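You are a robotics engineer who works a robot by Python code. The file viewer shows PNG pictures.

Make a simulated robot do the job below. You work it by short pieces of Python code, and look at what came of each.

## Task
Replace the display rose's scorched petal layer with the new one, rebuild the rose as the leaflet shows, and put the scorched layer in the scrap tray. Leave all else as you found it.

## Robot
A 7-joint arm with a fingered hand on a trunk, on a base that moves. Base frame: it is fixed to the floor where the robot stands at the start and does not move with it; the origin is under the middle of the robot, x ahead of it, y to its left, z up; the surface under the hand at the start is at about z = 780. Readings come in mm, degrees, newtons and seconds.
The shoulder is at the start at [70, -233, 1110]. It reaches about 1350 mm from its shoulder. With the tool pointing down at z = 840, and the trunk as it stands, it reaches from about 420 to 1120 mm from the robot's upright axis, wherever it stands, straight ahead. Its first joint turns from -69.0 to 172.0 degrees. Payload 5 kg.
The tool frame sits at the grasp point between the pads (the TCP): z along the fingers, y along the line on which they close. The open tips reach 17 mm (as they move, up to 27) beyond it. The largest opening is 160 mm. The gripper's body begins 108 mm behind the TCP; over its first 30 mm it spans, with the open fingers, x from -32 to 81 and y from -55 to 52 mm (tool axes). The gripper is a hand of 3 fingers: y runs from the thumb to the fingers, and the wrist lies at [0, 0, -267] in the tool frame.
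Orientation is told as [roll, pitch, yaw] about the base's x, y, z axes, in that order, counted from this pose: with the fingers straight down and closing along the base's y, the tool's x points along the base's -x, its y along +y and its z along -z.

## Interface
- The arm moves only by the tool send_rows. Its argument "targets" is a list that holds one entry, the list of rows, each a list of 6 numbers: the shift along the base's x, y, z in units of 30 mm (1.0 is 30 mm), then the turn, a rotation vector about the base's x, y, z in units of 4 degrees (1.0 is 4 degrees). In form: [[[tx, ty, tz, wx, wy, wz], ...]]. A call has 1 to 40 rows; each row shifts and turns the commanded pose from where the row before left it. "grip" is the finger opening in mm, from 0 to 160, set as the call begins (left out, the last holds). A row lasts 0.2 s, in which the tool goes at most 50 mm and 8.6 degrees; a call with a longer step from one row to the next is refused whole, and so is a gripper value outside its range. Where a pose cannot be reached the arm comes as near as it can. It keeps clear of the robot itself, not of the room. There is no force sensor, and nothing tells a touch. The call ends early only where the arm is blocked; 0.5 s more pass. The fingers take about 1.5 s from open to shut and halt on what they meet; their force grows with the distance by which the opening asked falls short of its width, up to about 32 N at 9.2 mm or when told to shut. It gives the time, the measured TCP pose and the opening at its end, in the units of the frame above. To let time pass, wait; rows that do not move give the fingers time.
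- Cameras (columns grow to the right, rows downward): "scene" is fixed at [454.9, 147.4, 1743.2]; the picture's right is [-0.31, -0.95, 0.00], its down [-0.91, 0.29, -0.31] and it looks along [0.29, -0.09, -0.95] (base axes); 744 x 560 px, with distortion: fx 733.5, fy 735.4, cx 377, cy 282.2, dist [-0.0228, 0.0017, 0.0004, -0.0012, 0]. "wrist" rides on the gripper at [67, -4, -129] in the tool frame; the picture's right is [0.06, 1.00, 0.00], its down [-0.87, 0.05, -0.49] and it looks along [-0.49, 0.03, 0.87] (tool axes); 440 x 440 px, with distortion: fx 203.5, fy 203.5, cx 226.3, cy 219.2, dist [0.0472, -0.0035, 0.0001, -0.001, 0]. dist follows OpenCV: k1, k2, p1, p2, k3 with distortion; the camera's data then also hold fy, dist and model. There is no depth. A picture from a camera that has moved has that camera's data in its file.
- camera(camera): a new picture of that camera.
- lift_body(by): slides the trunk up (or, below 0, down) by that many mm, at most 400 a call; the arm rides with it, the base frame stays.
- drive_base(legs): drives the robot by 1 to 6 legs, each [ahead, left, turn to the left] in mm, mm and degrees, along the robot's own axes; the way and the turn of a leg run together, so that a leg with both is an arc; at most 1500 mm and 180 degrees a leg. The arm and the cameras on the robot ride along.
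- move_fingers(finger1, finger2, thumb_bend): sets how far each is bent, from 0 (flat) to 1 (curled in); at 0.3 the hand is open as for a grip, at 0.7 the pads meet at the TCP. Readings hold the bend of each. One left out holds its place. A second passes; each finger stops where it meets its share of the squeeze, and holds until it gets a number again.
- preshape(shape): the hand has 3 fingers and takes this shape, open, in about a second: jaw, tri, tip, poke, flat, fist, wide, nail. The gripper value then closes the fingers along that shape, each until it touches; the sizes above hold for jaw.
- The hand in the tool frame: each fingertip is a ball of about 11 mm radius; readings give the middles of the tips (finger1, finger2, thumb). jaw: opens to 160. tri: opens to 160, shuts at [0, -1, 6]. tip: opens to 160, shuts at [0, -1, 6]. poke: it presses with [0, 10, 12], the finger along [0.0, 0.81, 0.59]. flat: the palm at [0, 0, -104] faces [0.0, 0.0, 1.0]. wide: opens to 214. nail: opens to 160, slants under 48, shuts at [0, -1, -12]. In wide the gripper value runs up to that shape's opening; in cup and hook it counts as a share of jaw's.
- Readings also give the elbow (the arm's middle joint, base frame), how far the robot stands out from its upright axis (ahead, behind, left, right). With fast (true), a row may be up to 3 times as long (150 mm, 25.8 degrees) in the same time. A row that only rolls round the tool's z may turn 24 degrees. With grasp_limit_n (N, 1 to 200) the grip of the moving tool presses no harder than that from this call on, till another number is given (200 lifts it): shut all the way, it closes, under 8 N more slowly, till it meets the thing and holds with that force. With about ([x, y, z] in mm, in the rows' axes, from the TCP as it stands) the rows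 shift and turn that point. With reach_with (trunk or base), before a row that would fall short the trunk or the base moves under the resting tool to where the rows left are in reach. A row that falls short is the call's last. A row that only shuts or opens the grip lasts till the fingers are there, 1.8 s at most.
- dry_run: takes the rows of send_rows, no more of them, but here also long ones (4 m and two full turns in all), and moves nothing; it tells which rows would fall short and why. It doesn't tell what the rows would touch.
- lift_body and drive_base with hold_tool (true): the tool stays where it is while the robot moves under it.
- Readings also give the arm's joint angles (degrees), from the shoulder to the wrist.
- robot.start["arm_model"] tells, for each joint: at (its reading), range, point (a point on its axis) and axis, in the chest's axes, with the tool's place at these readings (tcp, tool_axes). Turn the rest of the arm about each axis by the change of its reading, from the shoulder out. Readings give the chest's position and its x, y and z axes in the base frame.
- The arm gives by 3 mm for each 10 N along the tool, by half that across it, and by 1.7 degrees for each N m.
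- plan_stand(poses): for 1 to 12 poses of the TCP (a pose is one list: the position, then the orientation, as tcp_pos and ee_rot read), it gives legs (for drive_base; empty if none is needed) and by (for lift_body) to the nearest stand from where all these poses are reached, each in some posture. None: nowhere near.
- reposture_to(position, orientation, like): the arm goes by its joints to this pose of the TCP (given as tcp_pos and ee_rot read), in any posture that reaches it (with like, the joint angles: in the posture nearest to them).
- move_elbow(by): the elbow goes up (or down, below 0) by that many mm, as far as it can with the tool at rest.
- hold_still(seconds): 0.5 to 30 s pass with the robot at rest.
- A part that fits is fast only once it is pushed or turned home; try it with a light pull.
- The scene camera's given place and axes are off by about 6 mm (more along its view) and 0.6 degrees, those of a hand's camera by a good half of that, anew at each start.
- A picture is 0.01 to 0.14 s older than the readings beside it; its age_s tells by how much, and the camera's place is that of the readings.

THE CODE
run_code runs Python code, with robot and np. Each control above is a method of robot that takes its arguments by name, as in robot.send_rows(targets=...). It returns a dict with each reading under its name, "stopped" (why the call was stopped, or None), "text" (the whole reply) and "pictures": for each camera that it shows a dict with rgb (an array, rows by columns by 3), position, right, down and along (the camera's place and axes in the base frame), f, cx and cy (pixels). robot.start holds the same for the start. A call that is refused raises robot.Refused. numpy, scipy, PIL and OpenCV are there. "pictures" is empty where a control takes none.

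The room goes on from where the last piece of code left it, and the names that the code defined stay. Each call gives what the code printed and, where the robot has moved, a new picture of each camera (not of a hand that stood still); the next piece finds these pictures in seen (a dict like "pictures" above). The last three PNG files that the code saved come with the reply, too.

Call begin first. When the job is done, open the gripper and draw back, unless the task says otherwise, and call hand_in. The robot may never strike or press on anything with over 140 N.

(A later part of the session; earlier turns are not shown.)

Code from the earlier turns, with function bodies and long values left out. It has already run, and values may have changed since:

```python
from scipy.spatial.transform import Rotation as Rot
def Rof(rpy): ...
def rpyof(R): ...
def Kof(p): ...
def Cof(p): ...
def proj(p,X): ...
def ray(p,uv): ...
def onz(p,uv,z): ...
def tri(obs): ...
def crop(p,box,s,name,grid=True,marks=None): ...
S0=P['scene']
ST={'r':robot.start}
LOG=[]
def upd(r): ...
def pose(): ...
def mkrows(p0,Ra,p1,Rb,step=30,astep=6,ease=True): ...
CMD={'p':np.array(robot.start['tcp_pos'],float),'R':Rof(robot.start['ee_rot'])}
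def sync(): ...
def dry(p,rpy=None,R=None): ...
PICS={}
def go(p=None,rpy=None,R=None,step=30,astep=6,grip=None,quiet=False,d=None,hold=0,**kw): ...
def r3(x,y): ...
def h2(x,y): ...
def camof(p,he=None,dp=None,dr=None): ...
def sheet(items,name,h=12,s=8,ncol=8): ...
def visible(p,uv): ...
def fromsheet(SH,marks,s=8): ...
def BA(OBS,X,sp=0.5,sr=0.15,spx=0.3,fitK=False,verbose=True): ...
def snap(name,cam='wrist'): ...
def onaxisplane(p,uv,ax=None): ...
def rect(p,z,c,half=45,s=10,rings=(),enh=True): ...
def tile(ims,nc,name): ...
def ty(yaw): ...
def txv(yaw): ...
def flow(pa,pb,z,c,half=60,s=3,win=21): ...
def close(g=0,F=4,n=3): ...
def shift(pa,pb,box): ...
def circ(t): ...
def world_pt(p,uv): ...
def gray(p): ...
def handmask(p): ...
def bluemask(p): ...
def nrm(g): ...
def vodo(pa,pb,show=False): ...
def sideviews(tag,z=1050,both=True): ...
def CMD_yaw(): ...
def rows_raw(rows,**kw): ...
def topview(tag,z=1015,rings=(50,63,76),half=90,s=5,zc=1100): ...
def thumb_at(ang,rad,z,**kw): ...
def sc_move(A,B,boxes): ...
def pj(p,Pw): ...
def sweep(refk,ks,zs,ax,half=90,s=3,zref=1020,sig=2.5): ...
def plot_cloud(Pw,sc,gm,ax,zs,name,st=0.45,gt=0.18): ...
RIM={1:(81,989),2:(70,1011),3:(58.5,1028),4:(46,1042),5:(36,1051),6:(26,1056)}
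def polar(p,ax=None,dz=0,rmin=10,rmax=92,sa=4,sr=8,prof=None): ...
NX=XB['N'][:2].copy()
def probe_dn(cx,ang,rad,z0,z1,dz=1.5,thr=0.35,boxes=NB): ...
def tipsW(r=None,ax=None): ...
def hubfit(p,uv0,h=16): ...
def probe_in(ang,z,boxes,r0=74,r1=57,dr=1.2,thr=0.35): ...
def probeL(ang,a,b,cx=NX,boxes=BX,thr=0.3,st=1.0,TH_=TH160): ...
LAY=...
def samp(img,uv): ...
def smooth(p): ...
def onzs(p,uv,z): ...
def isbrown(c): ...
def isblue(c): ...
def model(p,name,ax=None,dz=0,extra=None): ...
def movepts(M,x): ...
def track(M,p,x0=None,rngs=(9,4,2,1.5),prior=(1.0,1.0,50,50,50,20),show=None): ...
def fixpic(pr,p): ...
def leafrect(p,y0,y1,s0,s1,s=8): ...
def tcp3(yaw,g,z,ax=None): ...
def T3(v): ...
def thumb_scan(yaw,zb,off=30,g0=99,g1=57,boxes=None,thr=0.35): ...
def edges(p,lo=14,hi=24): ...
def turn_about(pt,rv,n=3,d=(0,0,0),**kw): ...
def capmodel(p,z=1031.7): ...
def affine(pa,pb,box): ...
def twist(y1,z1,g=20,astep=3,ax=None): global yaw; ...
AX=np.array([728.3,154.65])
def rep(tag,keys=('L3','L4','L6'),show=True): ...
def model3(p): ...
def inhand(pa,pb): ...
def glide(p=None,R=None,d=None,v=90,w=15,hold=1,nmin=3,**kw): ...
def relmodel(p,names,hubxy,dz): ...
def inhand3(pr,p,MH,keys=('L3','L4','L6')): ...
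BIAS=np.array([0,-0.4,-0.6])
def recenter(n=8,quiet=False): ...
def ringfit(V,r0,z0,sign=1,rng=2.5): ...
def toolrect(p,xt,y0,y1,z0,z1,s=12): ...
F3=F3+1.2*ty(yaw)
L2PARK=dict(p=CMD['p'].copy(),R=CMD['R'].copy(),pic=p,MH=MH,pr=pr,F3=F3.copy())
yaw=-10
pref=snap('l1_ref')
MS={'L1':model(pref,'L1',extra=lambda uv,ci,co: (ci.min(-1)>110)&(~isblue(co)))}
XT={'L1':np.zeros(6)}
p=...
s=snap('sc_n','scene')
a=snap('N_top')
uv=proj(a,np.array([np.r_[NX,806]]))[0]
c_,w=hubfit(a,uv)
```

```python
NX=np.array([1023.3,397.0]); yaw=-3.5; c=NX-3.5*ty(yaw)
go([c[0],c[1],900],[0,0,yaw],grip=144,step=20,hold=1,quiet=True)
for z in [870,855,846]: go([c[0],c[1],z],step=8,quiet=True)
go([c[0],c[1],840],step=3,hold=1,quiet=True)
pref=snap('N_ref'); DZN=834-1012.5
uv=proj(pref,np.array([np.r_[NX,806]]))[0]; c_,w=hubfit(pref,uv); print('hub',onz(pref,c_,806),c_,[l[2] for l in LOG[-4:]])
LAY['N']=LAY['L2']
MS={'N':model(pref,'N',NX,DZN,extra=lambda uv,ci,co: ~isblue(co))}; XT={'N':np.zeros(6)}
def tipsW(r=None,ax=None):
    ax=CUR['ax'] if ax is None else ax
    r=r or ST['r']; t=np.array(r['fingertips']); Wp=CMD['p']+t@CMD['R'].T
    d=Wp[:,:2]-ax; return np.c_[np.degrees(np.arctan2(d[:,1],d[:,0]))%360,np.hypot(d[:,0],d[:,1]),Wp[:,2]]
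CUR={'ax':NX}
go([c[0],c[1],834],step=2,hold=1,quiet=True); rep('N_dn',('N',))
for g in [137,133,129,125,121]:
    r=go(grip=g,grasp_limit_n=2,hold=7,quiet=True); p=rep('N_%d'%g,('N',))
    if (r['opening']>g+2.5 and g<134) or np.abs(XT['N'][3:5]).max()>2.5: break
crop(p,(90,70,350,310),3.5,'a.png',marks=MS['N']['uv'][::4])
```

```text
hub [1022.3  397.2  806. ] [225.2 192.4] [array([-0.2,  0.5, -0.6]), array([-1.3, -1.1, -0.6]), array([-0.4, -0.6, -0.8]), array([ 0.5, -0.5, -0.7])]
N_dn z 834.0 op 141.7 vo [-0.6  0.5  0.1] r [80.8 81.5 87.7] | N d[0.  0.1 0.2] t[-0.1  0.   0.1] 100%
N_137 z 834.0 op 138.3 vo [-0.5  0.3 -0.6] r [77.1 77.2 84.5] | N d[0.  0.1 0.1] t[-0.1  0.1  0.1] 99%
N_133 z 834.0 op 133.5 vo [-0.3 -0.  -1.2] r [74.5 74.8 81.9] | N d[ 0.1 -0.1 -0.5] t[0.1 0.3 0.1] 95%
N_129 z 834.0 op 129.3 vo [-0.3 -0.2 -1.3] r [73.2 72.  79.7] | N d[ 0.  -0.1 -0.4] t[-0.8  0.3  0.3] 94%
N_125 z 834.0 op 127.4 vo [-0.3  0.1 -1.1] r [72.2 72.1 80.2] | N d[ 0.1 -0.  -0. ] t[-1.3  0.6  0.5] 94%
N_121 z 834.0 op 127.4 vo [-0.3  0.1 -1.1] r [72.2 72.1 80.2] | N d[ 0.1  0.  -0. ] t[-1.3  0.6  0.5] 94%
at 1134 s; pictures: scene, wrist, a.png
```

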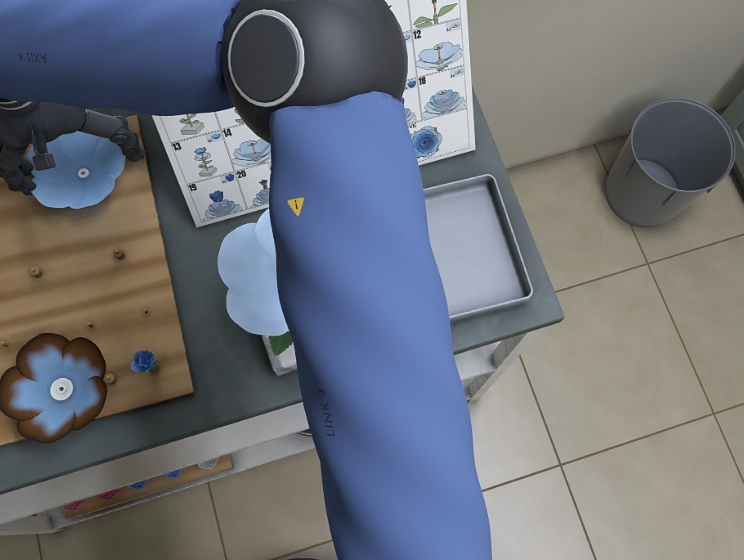

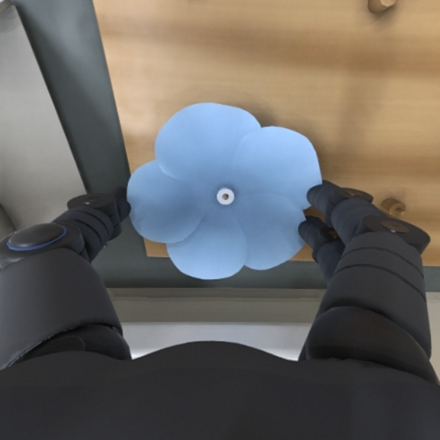

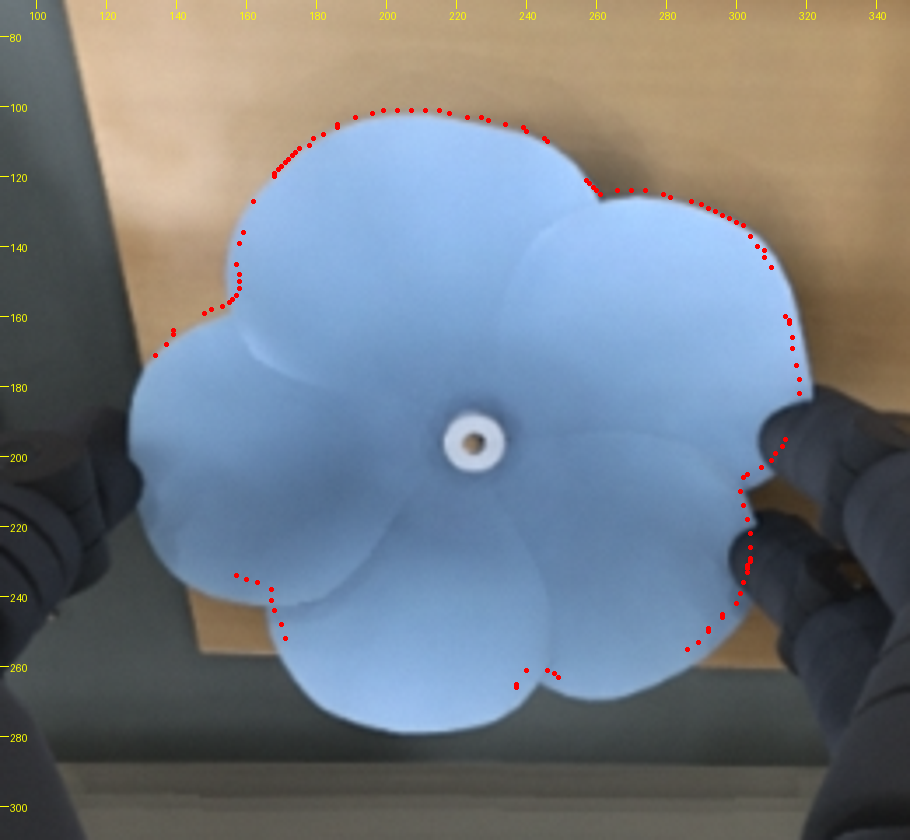

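```python
go(grip=121,grasp_limit_n=2.8,hold=5,quiet=True); rep('N_g',('N',)); Rz=Rot.from_euler('z',yaw,degrees=True)
for i,dz in enumerate([3,9]):
    go(d=[0,0,dz],step=1.2,quiet=True); XT['N'][2]+=dz; p=rep('N_l%d'%i,('N',))
t=Rz.inv().apply(XT['N'][3:]); turn_about(np.r_[NX,818],-Rz.apply([t[0],t[1],0]),2); XT['N'][3:5]=0; p=rep('N_lev',('N',))
q,e=fixpic(pref,p); zh=805.8+XT['N'][2]; c_,w=hubfit(p,(225,196)); Xh=onz(q,c_,zh)
HUBT=q['cR'].T@(Xh-(q['cp']+e[:3])); print('hub px',c_,w,'world',Xh,'tool',HUBT,rpyof(CMD['R']))
pN=p; NROT=XT['N'][5]
glide(d=[0,0,60]); glide(np.r_[CMD['p'][:2],1125],v=130)
R1=Rot.from_euler('z',38.9-NROT,degrees=True).as_matrix()@CMD['R']; yaw=yaw+38.9-NROT
def hub_to(xy,zhub,R=None,H=None):
    R=CMD['R'] if R is None else R; H=HUBT if H is None else H
    return np.r_[xy,zhub]-R@H
off=-95*txv(yaw)
glide(hub_to(AX+off,1095,R1),R1,v=130,w=20)
V=[]
for z in [1088,1084,1080,1076]: go(hub_to(AX+off,z),step=2,quiet=True); V.append(snap('sight_rod%d'%z))
e=np.mean([l[2] for l in LOG[-4:]],0)-BIAS; print('drift',e)
ims=[]
for p in V[::3]:
    uv=proj(p,np.array([np.r_[AX,z_] for z_ in (977,1005,1033)])); u,v=uv[1].astype(int); ims.append(crop(p,(u-20,v-20,u+20,v+20),16,None,marks=uv)); print(uv)
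tile(ims,2,'a.png'); print(hubfit(p,(225,196)))
```

```text
N_g z 834.0 op 126.3 vo [-0.3 -0.1 -1.1] r [71.  72.1 78.6] | N d[ 0.1 -0.1  0.1] t[-1.2  0.7  0.7] 93%
N_l0 z 837.0 op 126.2 vo [-0.6  0.3 -0. ] r [71.  72.1 78.6] | N d[0.  0.1 4. ] t[-1.3  0.5  0.8] 94%
N_l1 z 846.0 op 126.2 vo [ 0.2 -0.3 -1.5] r [71.  72.1 78.6] | N d[ 0.7 -0.1 11.7] t[-1.   0.6  0.8] 94%
N_lev z 845.9 op 126.2 vo [-0.6  0.3 -0.8] r [70.7 71.7 79. ] | N d[ 0.   0.5 12.4] t[-0.1 -0.2  0.8] 94%
hub px [225.3 196.4] [15.9 16.9] world [1022.4  397.6  818.2] tool [ 0.3  3.7 27. ] [ 1.  -0.6 -3.5]
drift [ 0.4  0.  -0.3]
[[229.   72.3]
 [229.9  69.1]
 [231.   64.9]]
[[229.4  71. ]
 [230.3  67.4]
 [231.6  62.7]]
(array([225.2, 196.5]), array([16.1, 17.1]))
at 1151 s; pictures: scene, wrist, a.png
```

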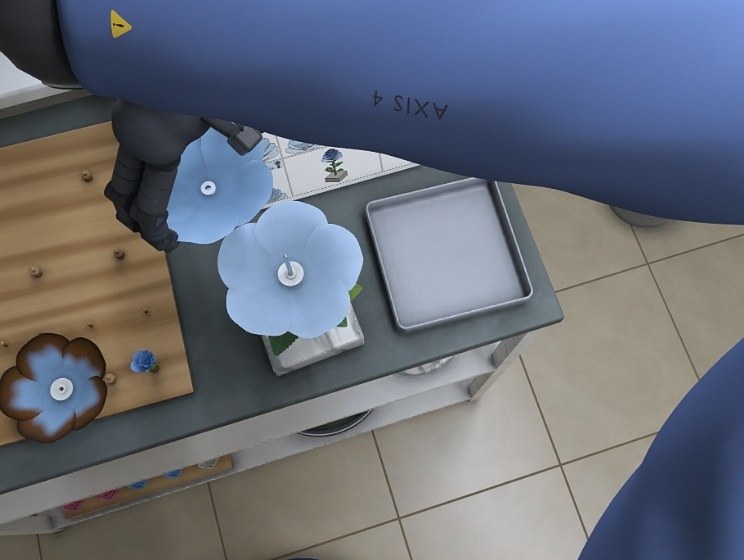

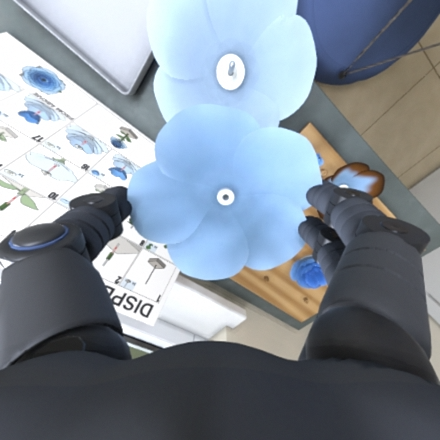

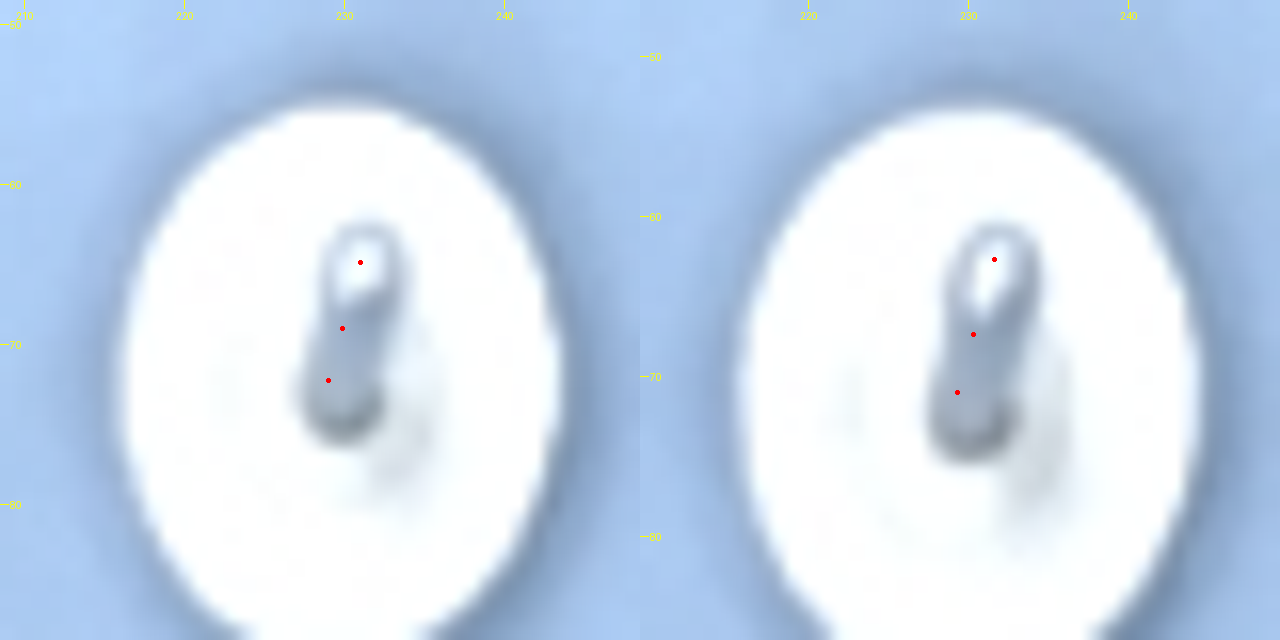

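```python
T=AX-0.3*txv(yaw)+0.2*ty(yaw); CUR['ax']=AX
glide(hub_to(T,1070)); glide(hub_to(T,1046),v=25); pr=snap('Nrod_ref')
MH={'N':model(pr,'N',T,1046-982,extra=lambda uv,ci,co: np.abs(ci-co).sum(-1)>25)}; HB=(213,185,237,208)
ims=[]
for z in [1042,1040,1038.5,1037,1035.5,1034,1032,1029]:
    go(hub_to(T,z),step=0.8,quiet=True); p=snap('Nrod_%g'%z); o=inhand3(pr,p,MH,('N',)); ims.append(p)
    print(z,ST['r']['opening'],LOG[-1][2],o['N'],hubfit(p,(225,196))[0])
    if o['N'][2]>1.0 or np.abs(o['N'][3:5]).max()>3: break
tile([crop(p,(205,178,245,218),10,None) for p in ims],4,'a.png')
```

```text
1042 126.0 [-2.1  0.3 -0.8] [-0.1 -0.1  0.2 -0.3  0.2  0. ] [225.2 196.4]
1040 126.0 [0.8 0.9 0. ] [-0.  -0.   0.1 -0.1 -0.   0. ] [225.2 196.4]
1038.5 126.0 [-0.6 -1.  -1.3] [ 0.  -0.   0.1 -0.  -0.1  0.1] [225.2 196.4]
1037 126.0 [-0.9 -0.3 -0.2] [-0.3 -0.   0.1 -0.1  0.4 -0. ] [225.2 196.2]
1035.5 126.0 [-0.6 -0.4 -1.5] [-0.6 -0.1  0.1 -0.1  1.   0. ] [225.1 195.9]
1034 125.9 [-1.4 -1.1 -0.1] [-0.7 -0.5  0.3 -0.3  1.4  0.1] [224.7 195.9]
1032 125.9 [-0.8 -0.4 -1.3] [-0.4 -0.2  0.2 -0.   0.9  0.1] [224.9 196.1]
1029 125.9 [ 0.1 -0.3 -2.4] [-0.6 -0.2  0.1 -0.   1.2  0.2] [224.8 195.9]
at 1162 s; pictures: scene, wrist, a.png
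```

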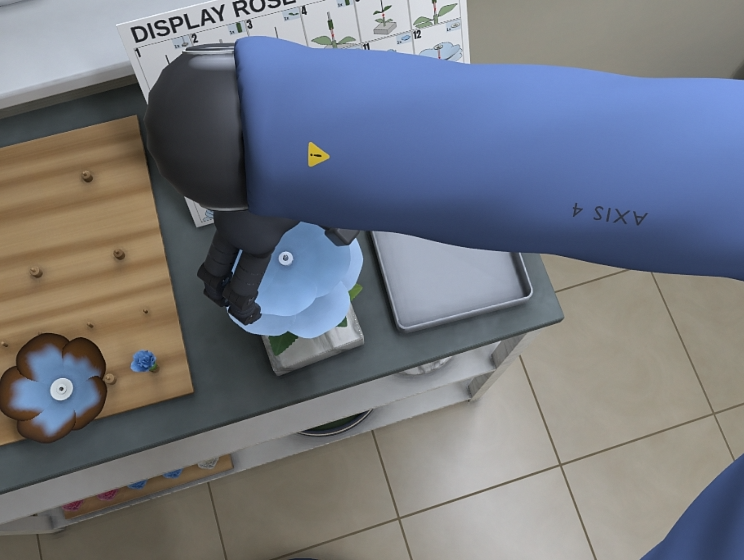

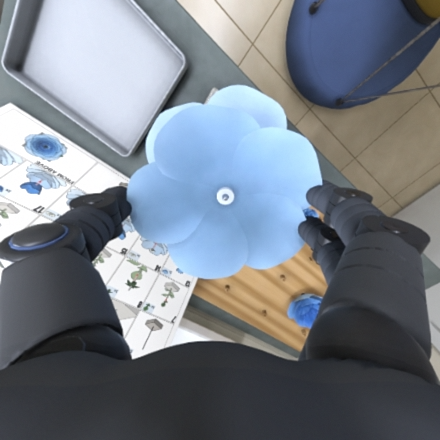

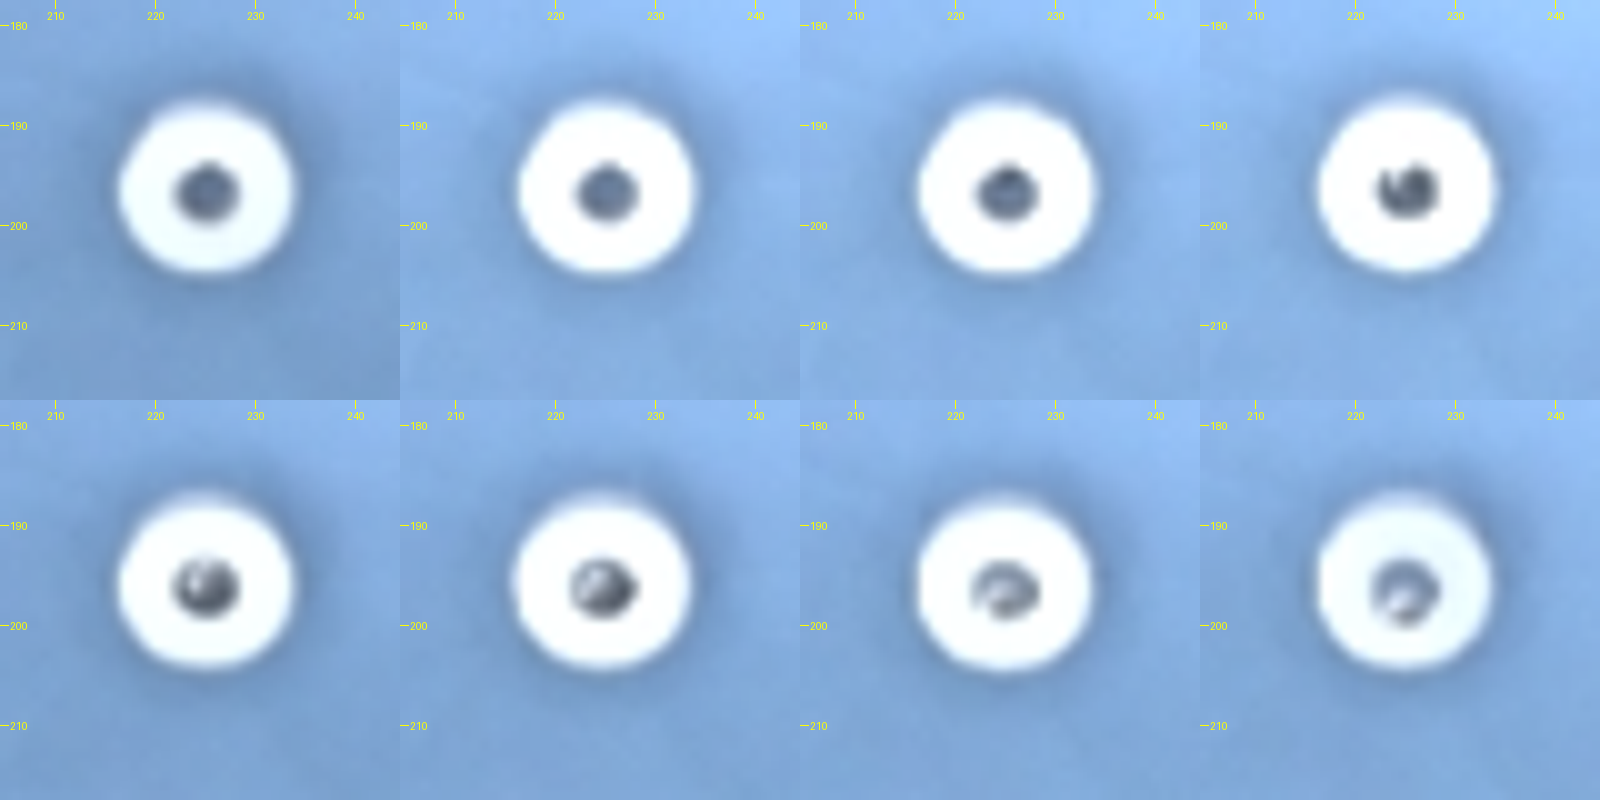

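```python
Rz=Rot.from_euler('z',yaw,degrees=True); T=T+Rz.apply([-0.6,-0.3,0])[:2]
for z in [1020,1008,996,988,985.5,984,983,982,981,980]:
    go(hub_to(T,z),step=2 if z>987 else 0.8,quiet=True); p=snap('Nrod_%g'%z); o=inhand3(pr,p,MH,('N',))
    print(z,ST['r']['opening'],LOG[-1][2],o['N'],hubfit(p,(225,196))[0])
    if o['N'][2]>0.7 or np.abs(o['N'][3:5]).max()>3: break
crop(p,(90,70,350,310),3.5,'a.png')
```

```text
1020 125.9 [-2.3 -0.1 -1.7] [-0.  -0.2  0.2  0.1  0.6  0.4] [224.8 195.9]
1008 126.1 [-0.8  1.   0.1] [-0.2 -0.5  0.3 -0.1  1.1  0.5] [224.3 195.9]
996 126.1 [-2.   0.5 -0.1] [-0.2 -0.6  0.6 -0.2  1.5  0.7] [224.3 195.9]
988 126.1 [-0.8 -0.6 -1.9] [ 0.1 -0.3  0.4 -0.   1.   0.7] [224.6 196.1]
985.5 126.1 [ 1.  -1.  -0.2] [-0.2 -0.3  0.4 -0.2  1.6  0.5] [224.5 195.8]
984 125.8 [-0.2  0.7 -2.4] [ 0.1 -0.3  0.4  0.   0.9  0.6] [224.5 196.2]
983 125.8 [ 0.1  0.8 -1.9] [-0.  -0.4  1.2 -0.4  1.2  0.6] [224.4 196.3]
at 1170 s; pictures: scene, wrist, a.png
```

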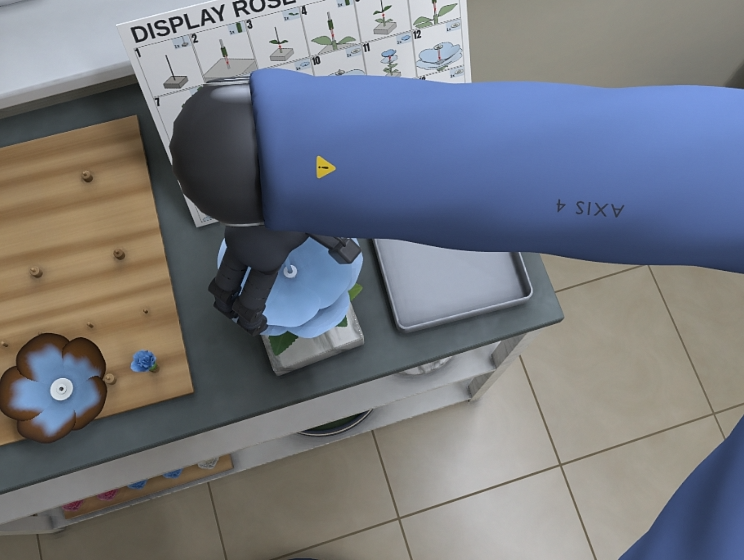

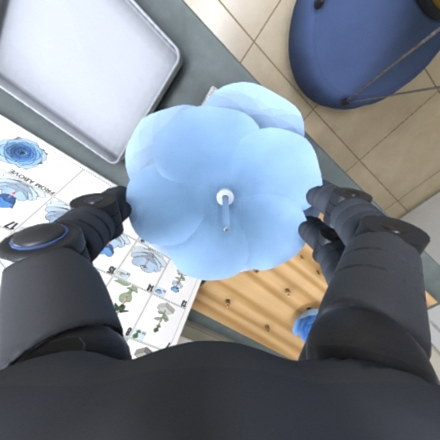

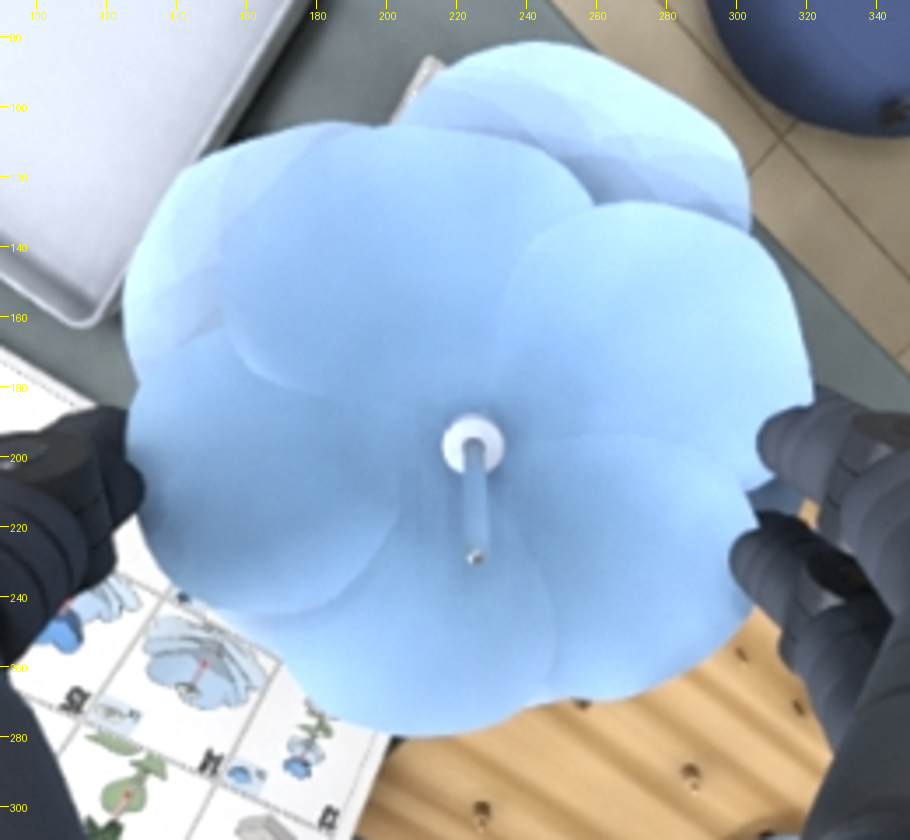

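```python
import inspect
go(d=[0,0,1.0],hold=1)
pa=snap('N_rel0')
go(grip=131,hold=3); pb=snap('N_rel1')
go(grip=142,hold=4,grasp_limit_n=200); pc=snap('N_rel2')
from PIL import Image
Image.fromarray(np.hstack([pa['rgb'],pb['rgb'],pc['rgb']])).save('/tmp/a.png')
```

```text
t 1170.7 cmd [ 730.5  150.9 1010.9] rot [0.7, -0.6, 34.7] open 125.8 err [-0.3  0.5 -2.8] [-0.2 -0.1  0.1]
t 1172.1 cmd [ 730.5  150.9 1010.9] rot [0.7, -0.6, 34.7] open 130.1 err [-1.1 -0.3 -2.5] [-0.2 -0.1  0.1]
t 1173.7 cmd [ 730.5  150.9 1010.9] rot [0.7, -0.6, 34.7] open 141.1 err [-1.1 -0.3 -2.5] [-0.2 -0.1  0.1]
at 1174 s; pictures: scene, wrist, a.png
```

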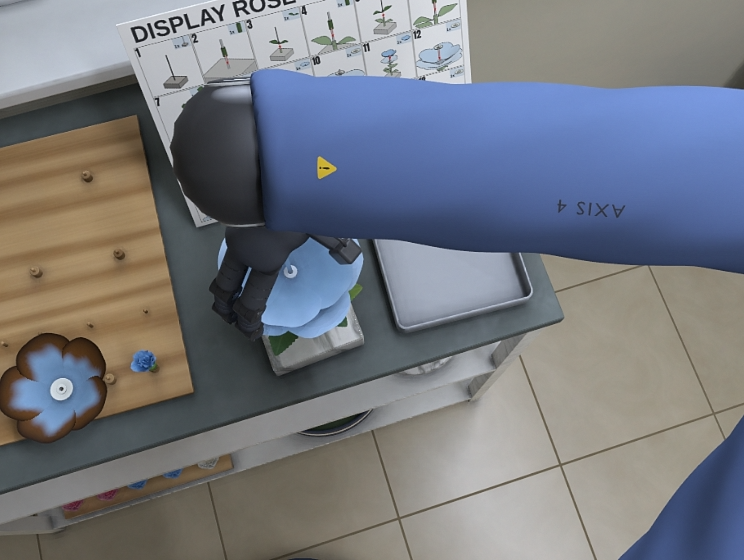

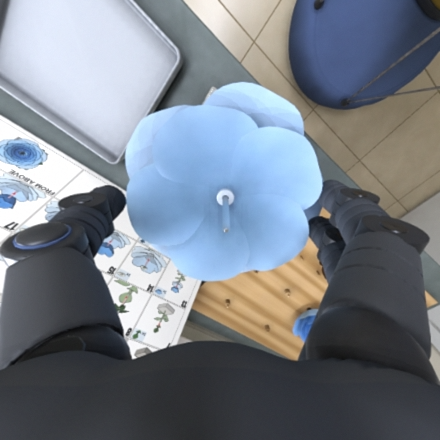

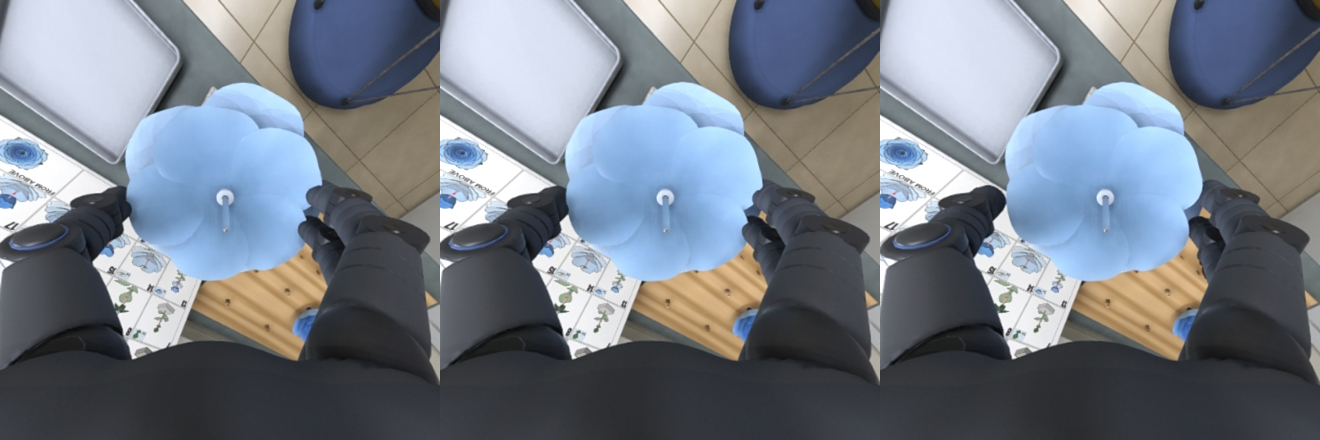

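```python
print(BIAS)
go(grip=152,hold=3,quiet=True)
go(d=[0,0,30],step=8,quiet=True)
go([730,152,1110],quiet=True)
go([790,155,1110],[0,0,0],quiet=True,hold=2); yaw=0
recenter(5)
go([790,155,1110],[0,0,0],hold=2)
p=snap('top_N')
crop(p,(110,90,340,320),4,'/tmp/a.png')
```

```text
[ 0.  -0.4 -0.6]
recentered [-1.   0.3 -1.1] rot err [-0.2 -0.1  0.1]
t 1180.0 cmd [ 790.  155. 1110.] rot [-0.1, -0.1, 0.1] open 151.5 err [ 1.1 -0.6 -0.6] [-0.1 -0.1  0.1]
at 1180 s; pictures: scene, wrist, a.png
```

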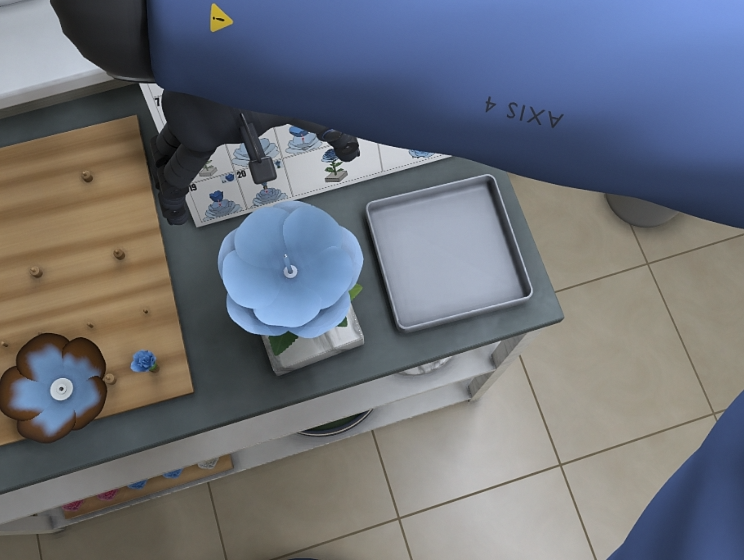

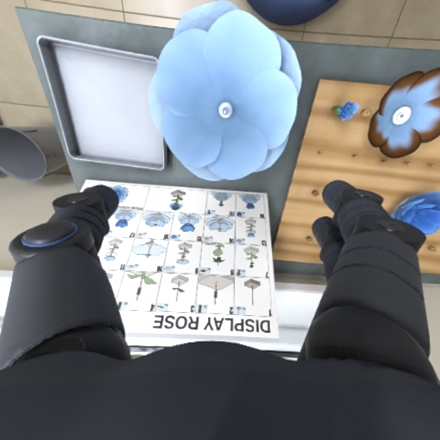

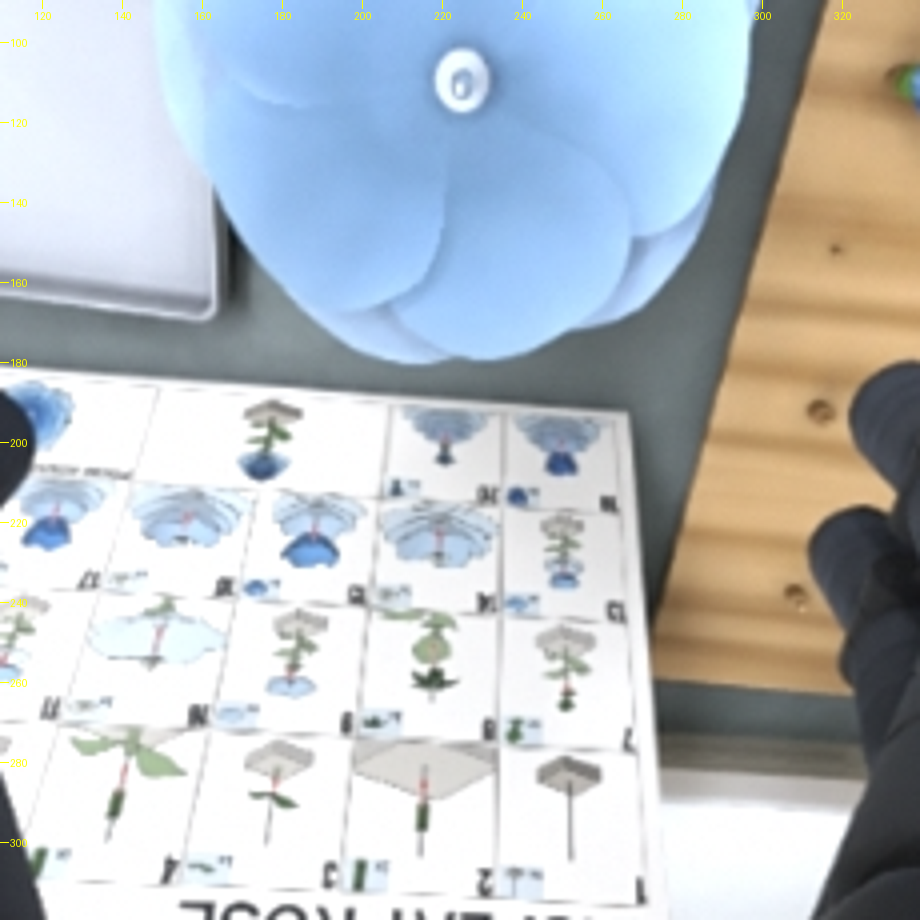

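```python
print(RIM)
im=polar(p,rmin=45,rmax=92); im.save('/tmp/a.png')
rect(p,1000,AX,half=95,s=4.5,rings=(70,)).save('/tmp/b.png')
print(L2PARK.keys(), L2PARK['p'], F3)
print([k for k in PICS if 'f3' in k.lower() or 'l2' in k.lower()])
```

```text
{1: (81, 989), 2: (70, 1011), 3: (58.5, 1028), 4: (46, 1042), 5: (36, 1051), 6: (26, 1056)}
dict_keys(['p', 'R', 'pic', 'MH', 'pr', 'F3']) [727.  477.1 833. ] [726.5 480.9]
['l2', 'bud_l2', 'NF3', 'ml2', 'ml2s', 'bl2', 'bl2s', 'l2_ref', 'l2_dn', 'l2_134', 'l2_130', 'l2_126', 'l2_122', 'l2_g', 'l2_l0', 'l2_lev', 'l2_l1', 'l2_l2', 'l2_l3', 'l2_l4', 'l2_off', 'sight_F3_890', 'sight_F3_886', 'sight_F3_882', 'sight_F3_878', 'f3_ref', 'f3_843', 'f3_841', 'f3_839.5', 'f3_838', 'f3_836.5', 'f3_835', 'f3_834', 'f3_833', 'f3_832', 'f3_open', 'N_rel2']
at 1180 s; pictures: a.png, b.png
```

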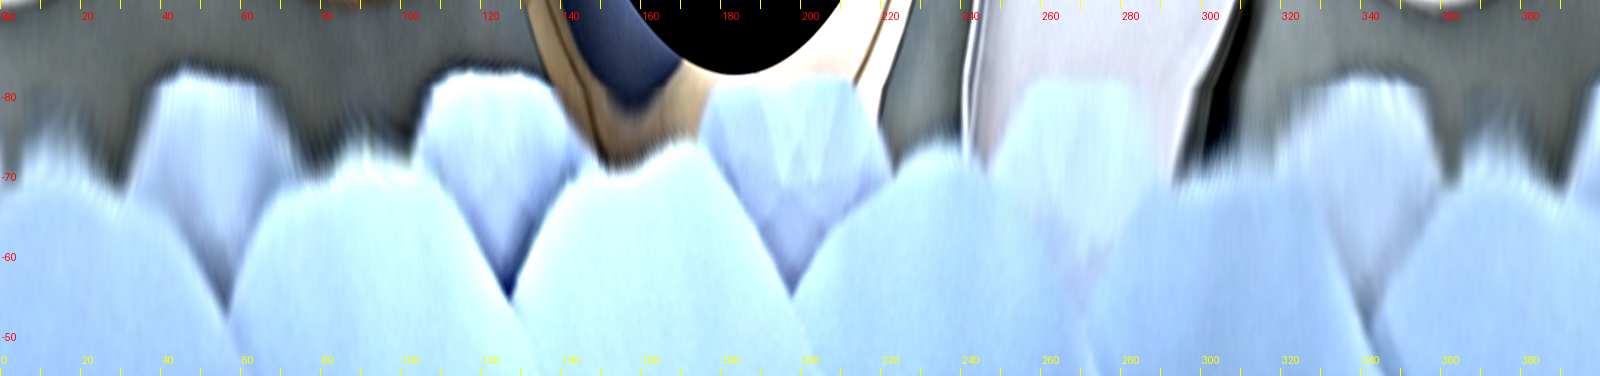

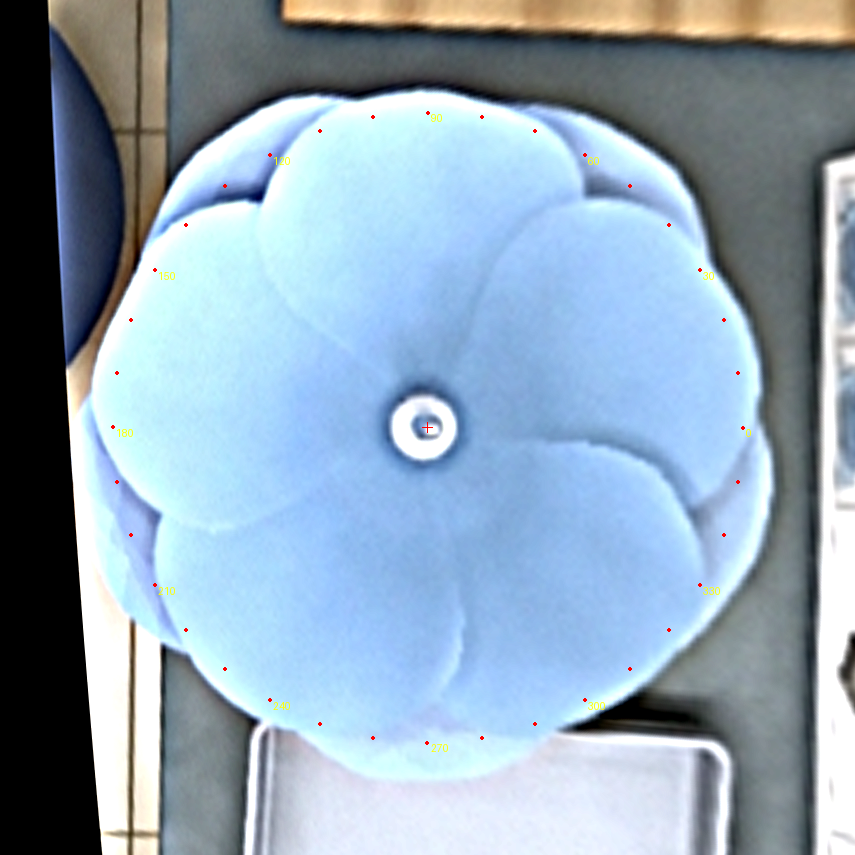

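```python
go([760,300,1130],[0,0,21],quiet=True); yaw=21
go([726.5,480.9,1000],quiet=True,grip=150)
go([726.5,480.9,880],quiet=True,hold=1)
for dz in (870,866,862): go([726.5,480.9,dz],quiet=True,hold=1)
recenter(4)
ims=[]
go([726.5,480.9,862],hold=2); p=snap('s2_a'); 
uv=pj(p,np.array([726.5,480.9,807.])); print(uv)
crop(p,(int(uv[0])-50,int(uv[1])-50,int(uv[0])+50,int(uv[1])+50),8,'/tmp/a.png',marks=[uv])
```

```text
recentered [0.3 0.2 0.7] rot err [-0.3 -0.1  0.2]
t 1187.3 cmd [726.5 480.9 862. ] rot [-0.3, 0.0, 21.2] open 150.3 err [ 0.4 -0.2 -0.2] [-0.3 -0.1  0.2]
[221.5 185. ]
at 1187 s; pictures: scene, wrist, a.png
```

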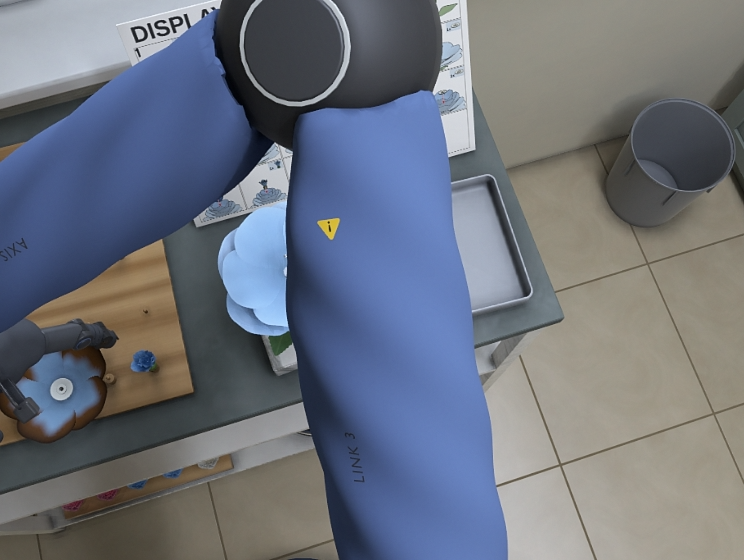

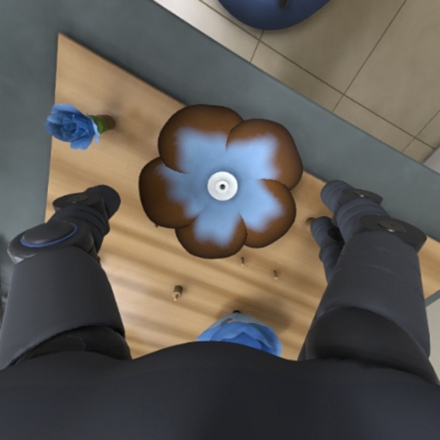

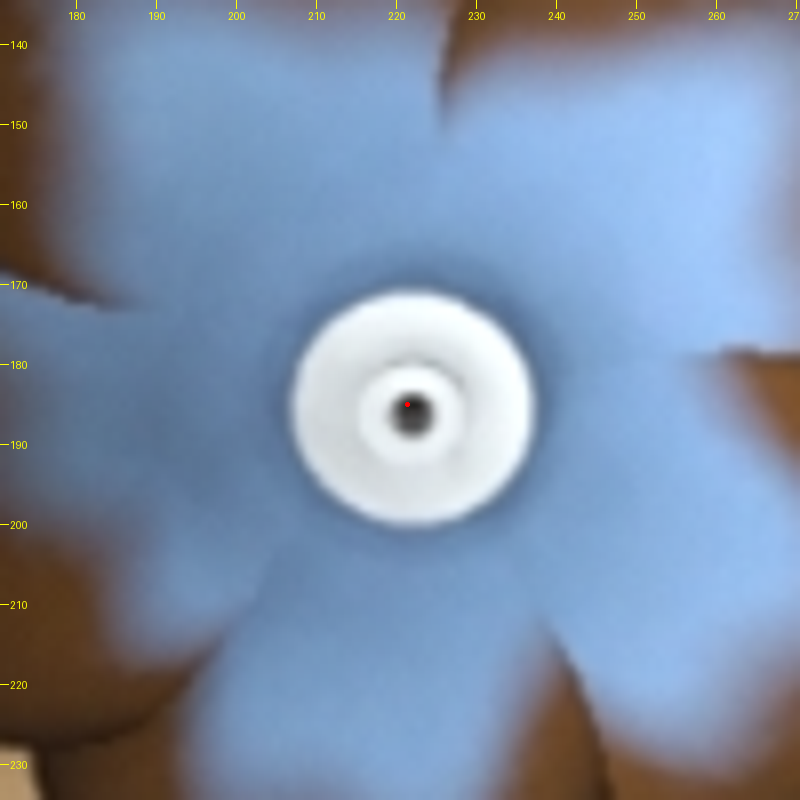

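```python
V=[PICS['s2_a']]
c0=np.array([726.5,480.9])
go([726.5,480.9,885],quiet=True,grip=110,hold=2)
for k,(a,b) in enumerate([(70,0),(0,45),(-70,0),(-110,0),(0,-35)]):
    xy=c0+a*txv(21)+b*ty(21)[:2]
    go([xy[0],xy[1],885],quiet=True,hold=2); V.append(snap('s2_v%d'%k))
recenter(5,quiet=False)
def ringfit2(V,c,r0,z0,sign=1,rng=2.5):
    global AX
    old=AX; AX=np.array(c)
    try: return ringfit(V,r0,z0,sign,rng)
    finally: AX=old
print(ringfit2(V,c0,15,807))
ims=[]
for p in V:
    uv=pj(p,np.array([726.5,480.9,807.])); ims.append(crop(p,(int(uv[0])-25,int(uv[1])-25,int(uv[0])+25,int(uv[1])+25),8,None,marks=[uv]))
tile(ims,3,'/tmp/a.png'); print(txv(21))
```

```text
recentered [-0.   0.8 -0. ] rot err [-0.3 -0.1  0.2]
(array([726.6, 481.5, 808.6,  14.6]), np.float64(0.36088426445498323))
[-0.9 -0.4]
at 1195 s; pictures: scene, wrist, a.png
```

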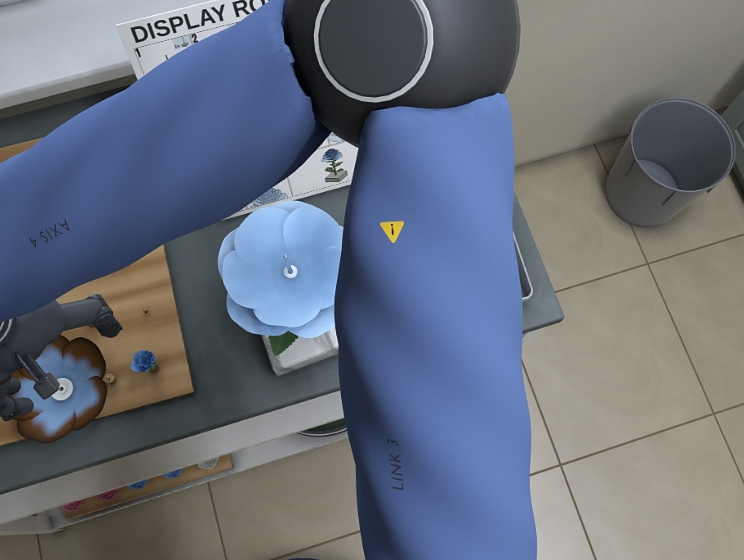

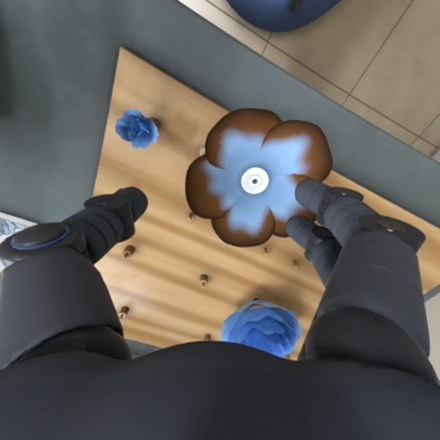

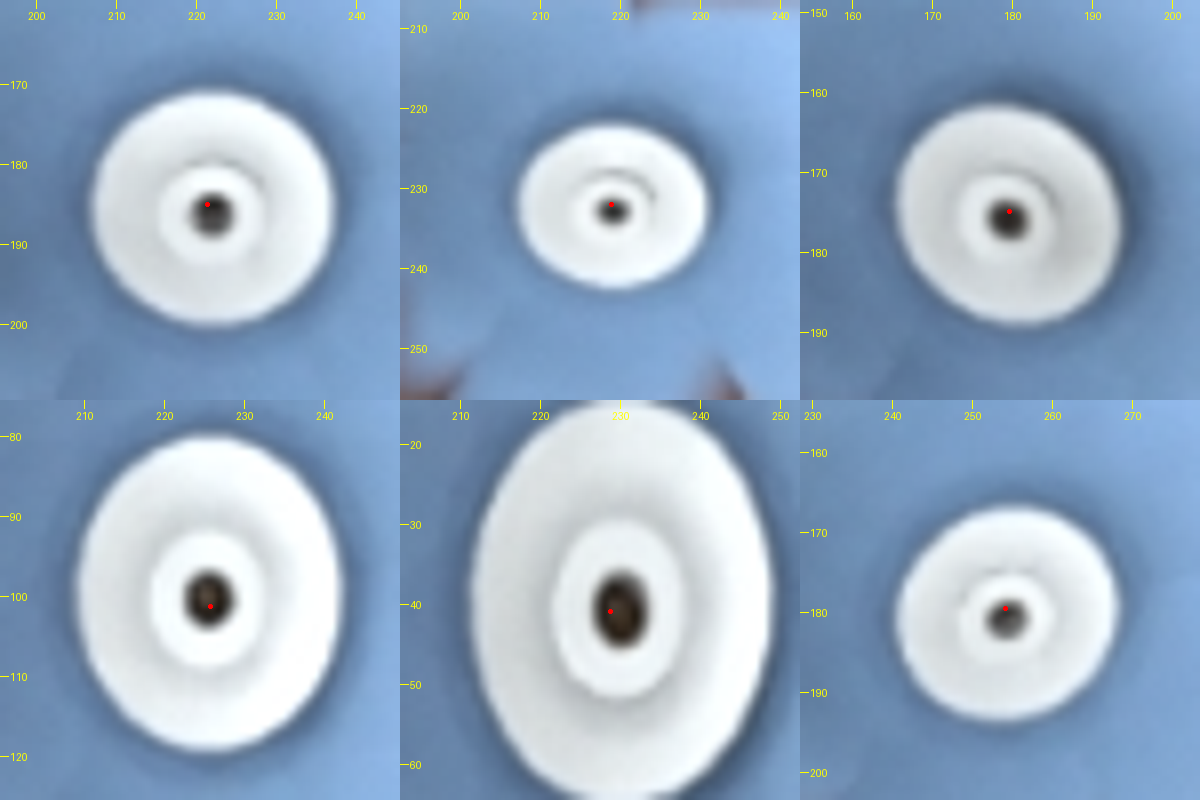

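```python
go([726.6,481.2,885],quiet=True,hold=1)
ims=[];ims2=[]
for g in (16,6,0):
    r=go(grip=g,hold=8 if g==16 else 3,quiet=True,grasp_limit_n=200 if g>0 else 5); p=snap('claw%d'%g); print(g,r['opening'],r['fingertips'],r['bend'])
    ims.append(crop(p,(165,165,285,285),4,None))
r=upd(robot.preshape(shape='nail')); 
for g in (34,26,16):
    r=go(grip=g,hold=8 if g==34 else 3,quiet=True,grasp_limit_n=200); p=snap('nail%d'%g); print(g,r['opening'],r['fingertips'],r['bend'])
    ims.append(crop(p,(165,165,285,285),4,None))
ims=[Image.fromarray(np.clip((np.asarray(i)/255.)**0.6*255,0,255).astype(np.uint8)) for i in ims]
tile(ims,3,'/tmp/a.png')
print([k for k in PICS if 'nail' in k.lower() or 'claw' in k.lower() or 'jaw' in k.lower()])
```

```text
16 16.5 [[15.1, 17.9, 6.2], [-14.9, 18.4, 6.2], [0.4, -20.2, 5.7]] [0.66, 0.66, 0.66]
6 4.9 [[15.5, 14.2, 8.1], [-14.6, 12.7, 7.2], [-0.3, -14.0, 5.6]] [0.68, 0.68, 0.69]
0 0.0 [[14.9, 5.2, 6.7], [-14.3, 6.2, 6.2], [0.1, -7.2, 4.1]] [0.71, 0.71, 0.7]
34 33.5 [[14.7, 27.2, -11.3], [-14.4, 27.5, -11.3], [0.2, -28.6, -12.8]] [0.67, 0.66, 0.51]
26 25.2 [[14.8, 23.0, -12.2], [-15.1, 22.7, -11.8], [-0.6, -24.9, -13.2]] [0.69, 0.69, 0.54]
16 15.6 [[15.2, 17.9, -11.9], [-15.6, 18.7, -12.2], [0.2, -19.5, -13.1]] [0.71, 0.71, 0.57]
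['h_jaw_48', 'h_jaw_15', 'h_nail_48', 'h_nail_15', 'side_jaw_130', 'side_jaw_80', 'side_jaw_50', 'side_jaw_28', 'side_nail_48', 'side_nail_25', 'claw16', 'claw6', 'claw0', 'nail34', 'nail26', 'nail16']
at 1210 s; pictures: scene, wrist, a.png
```

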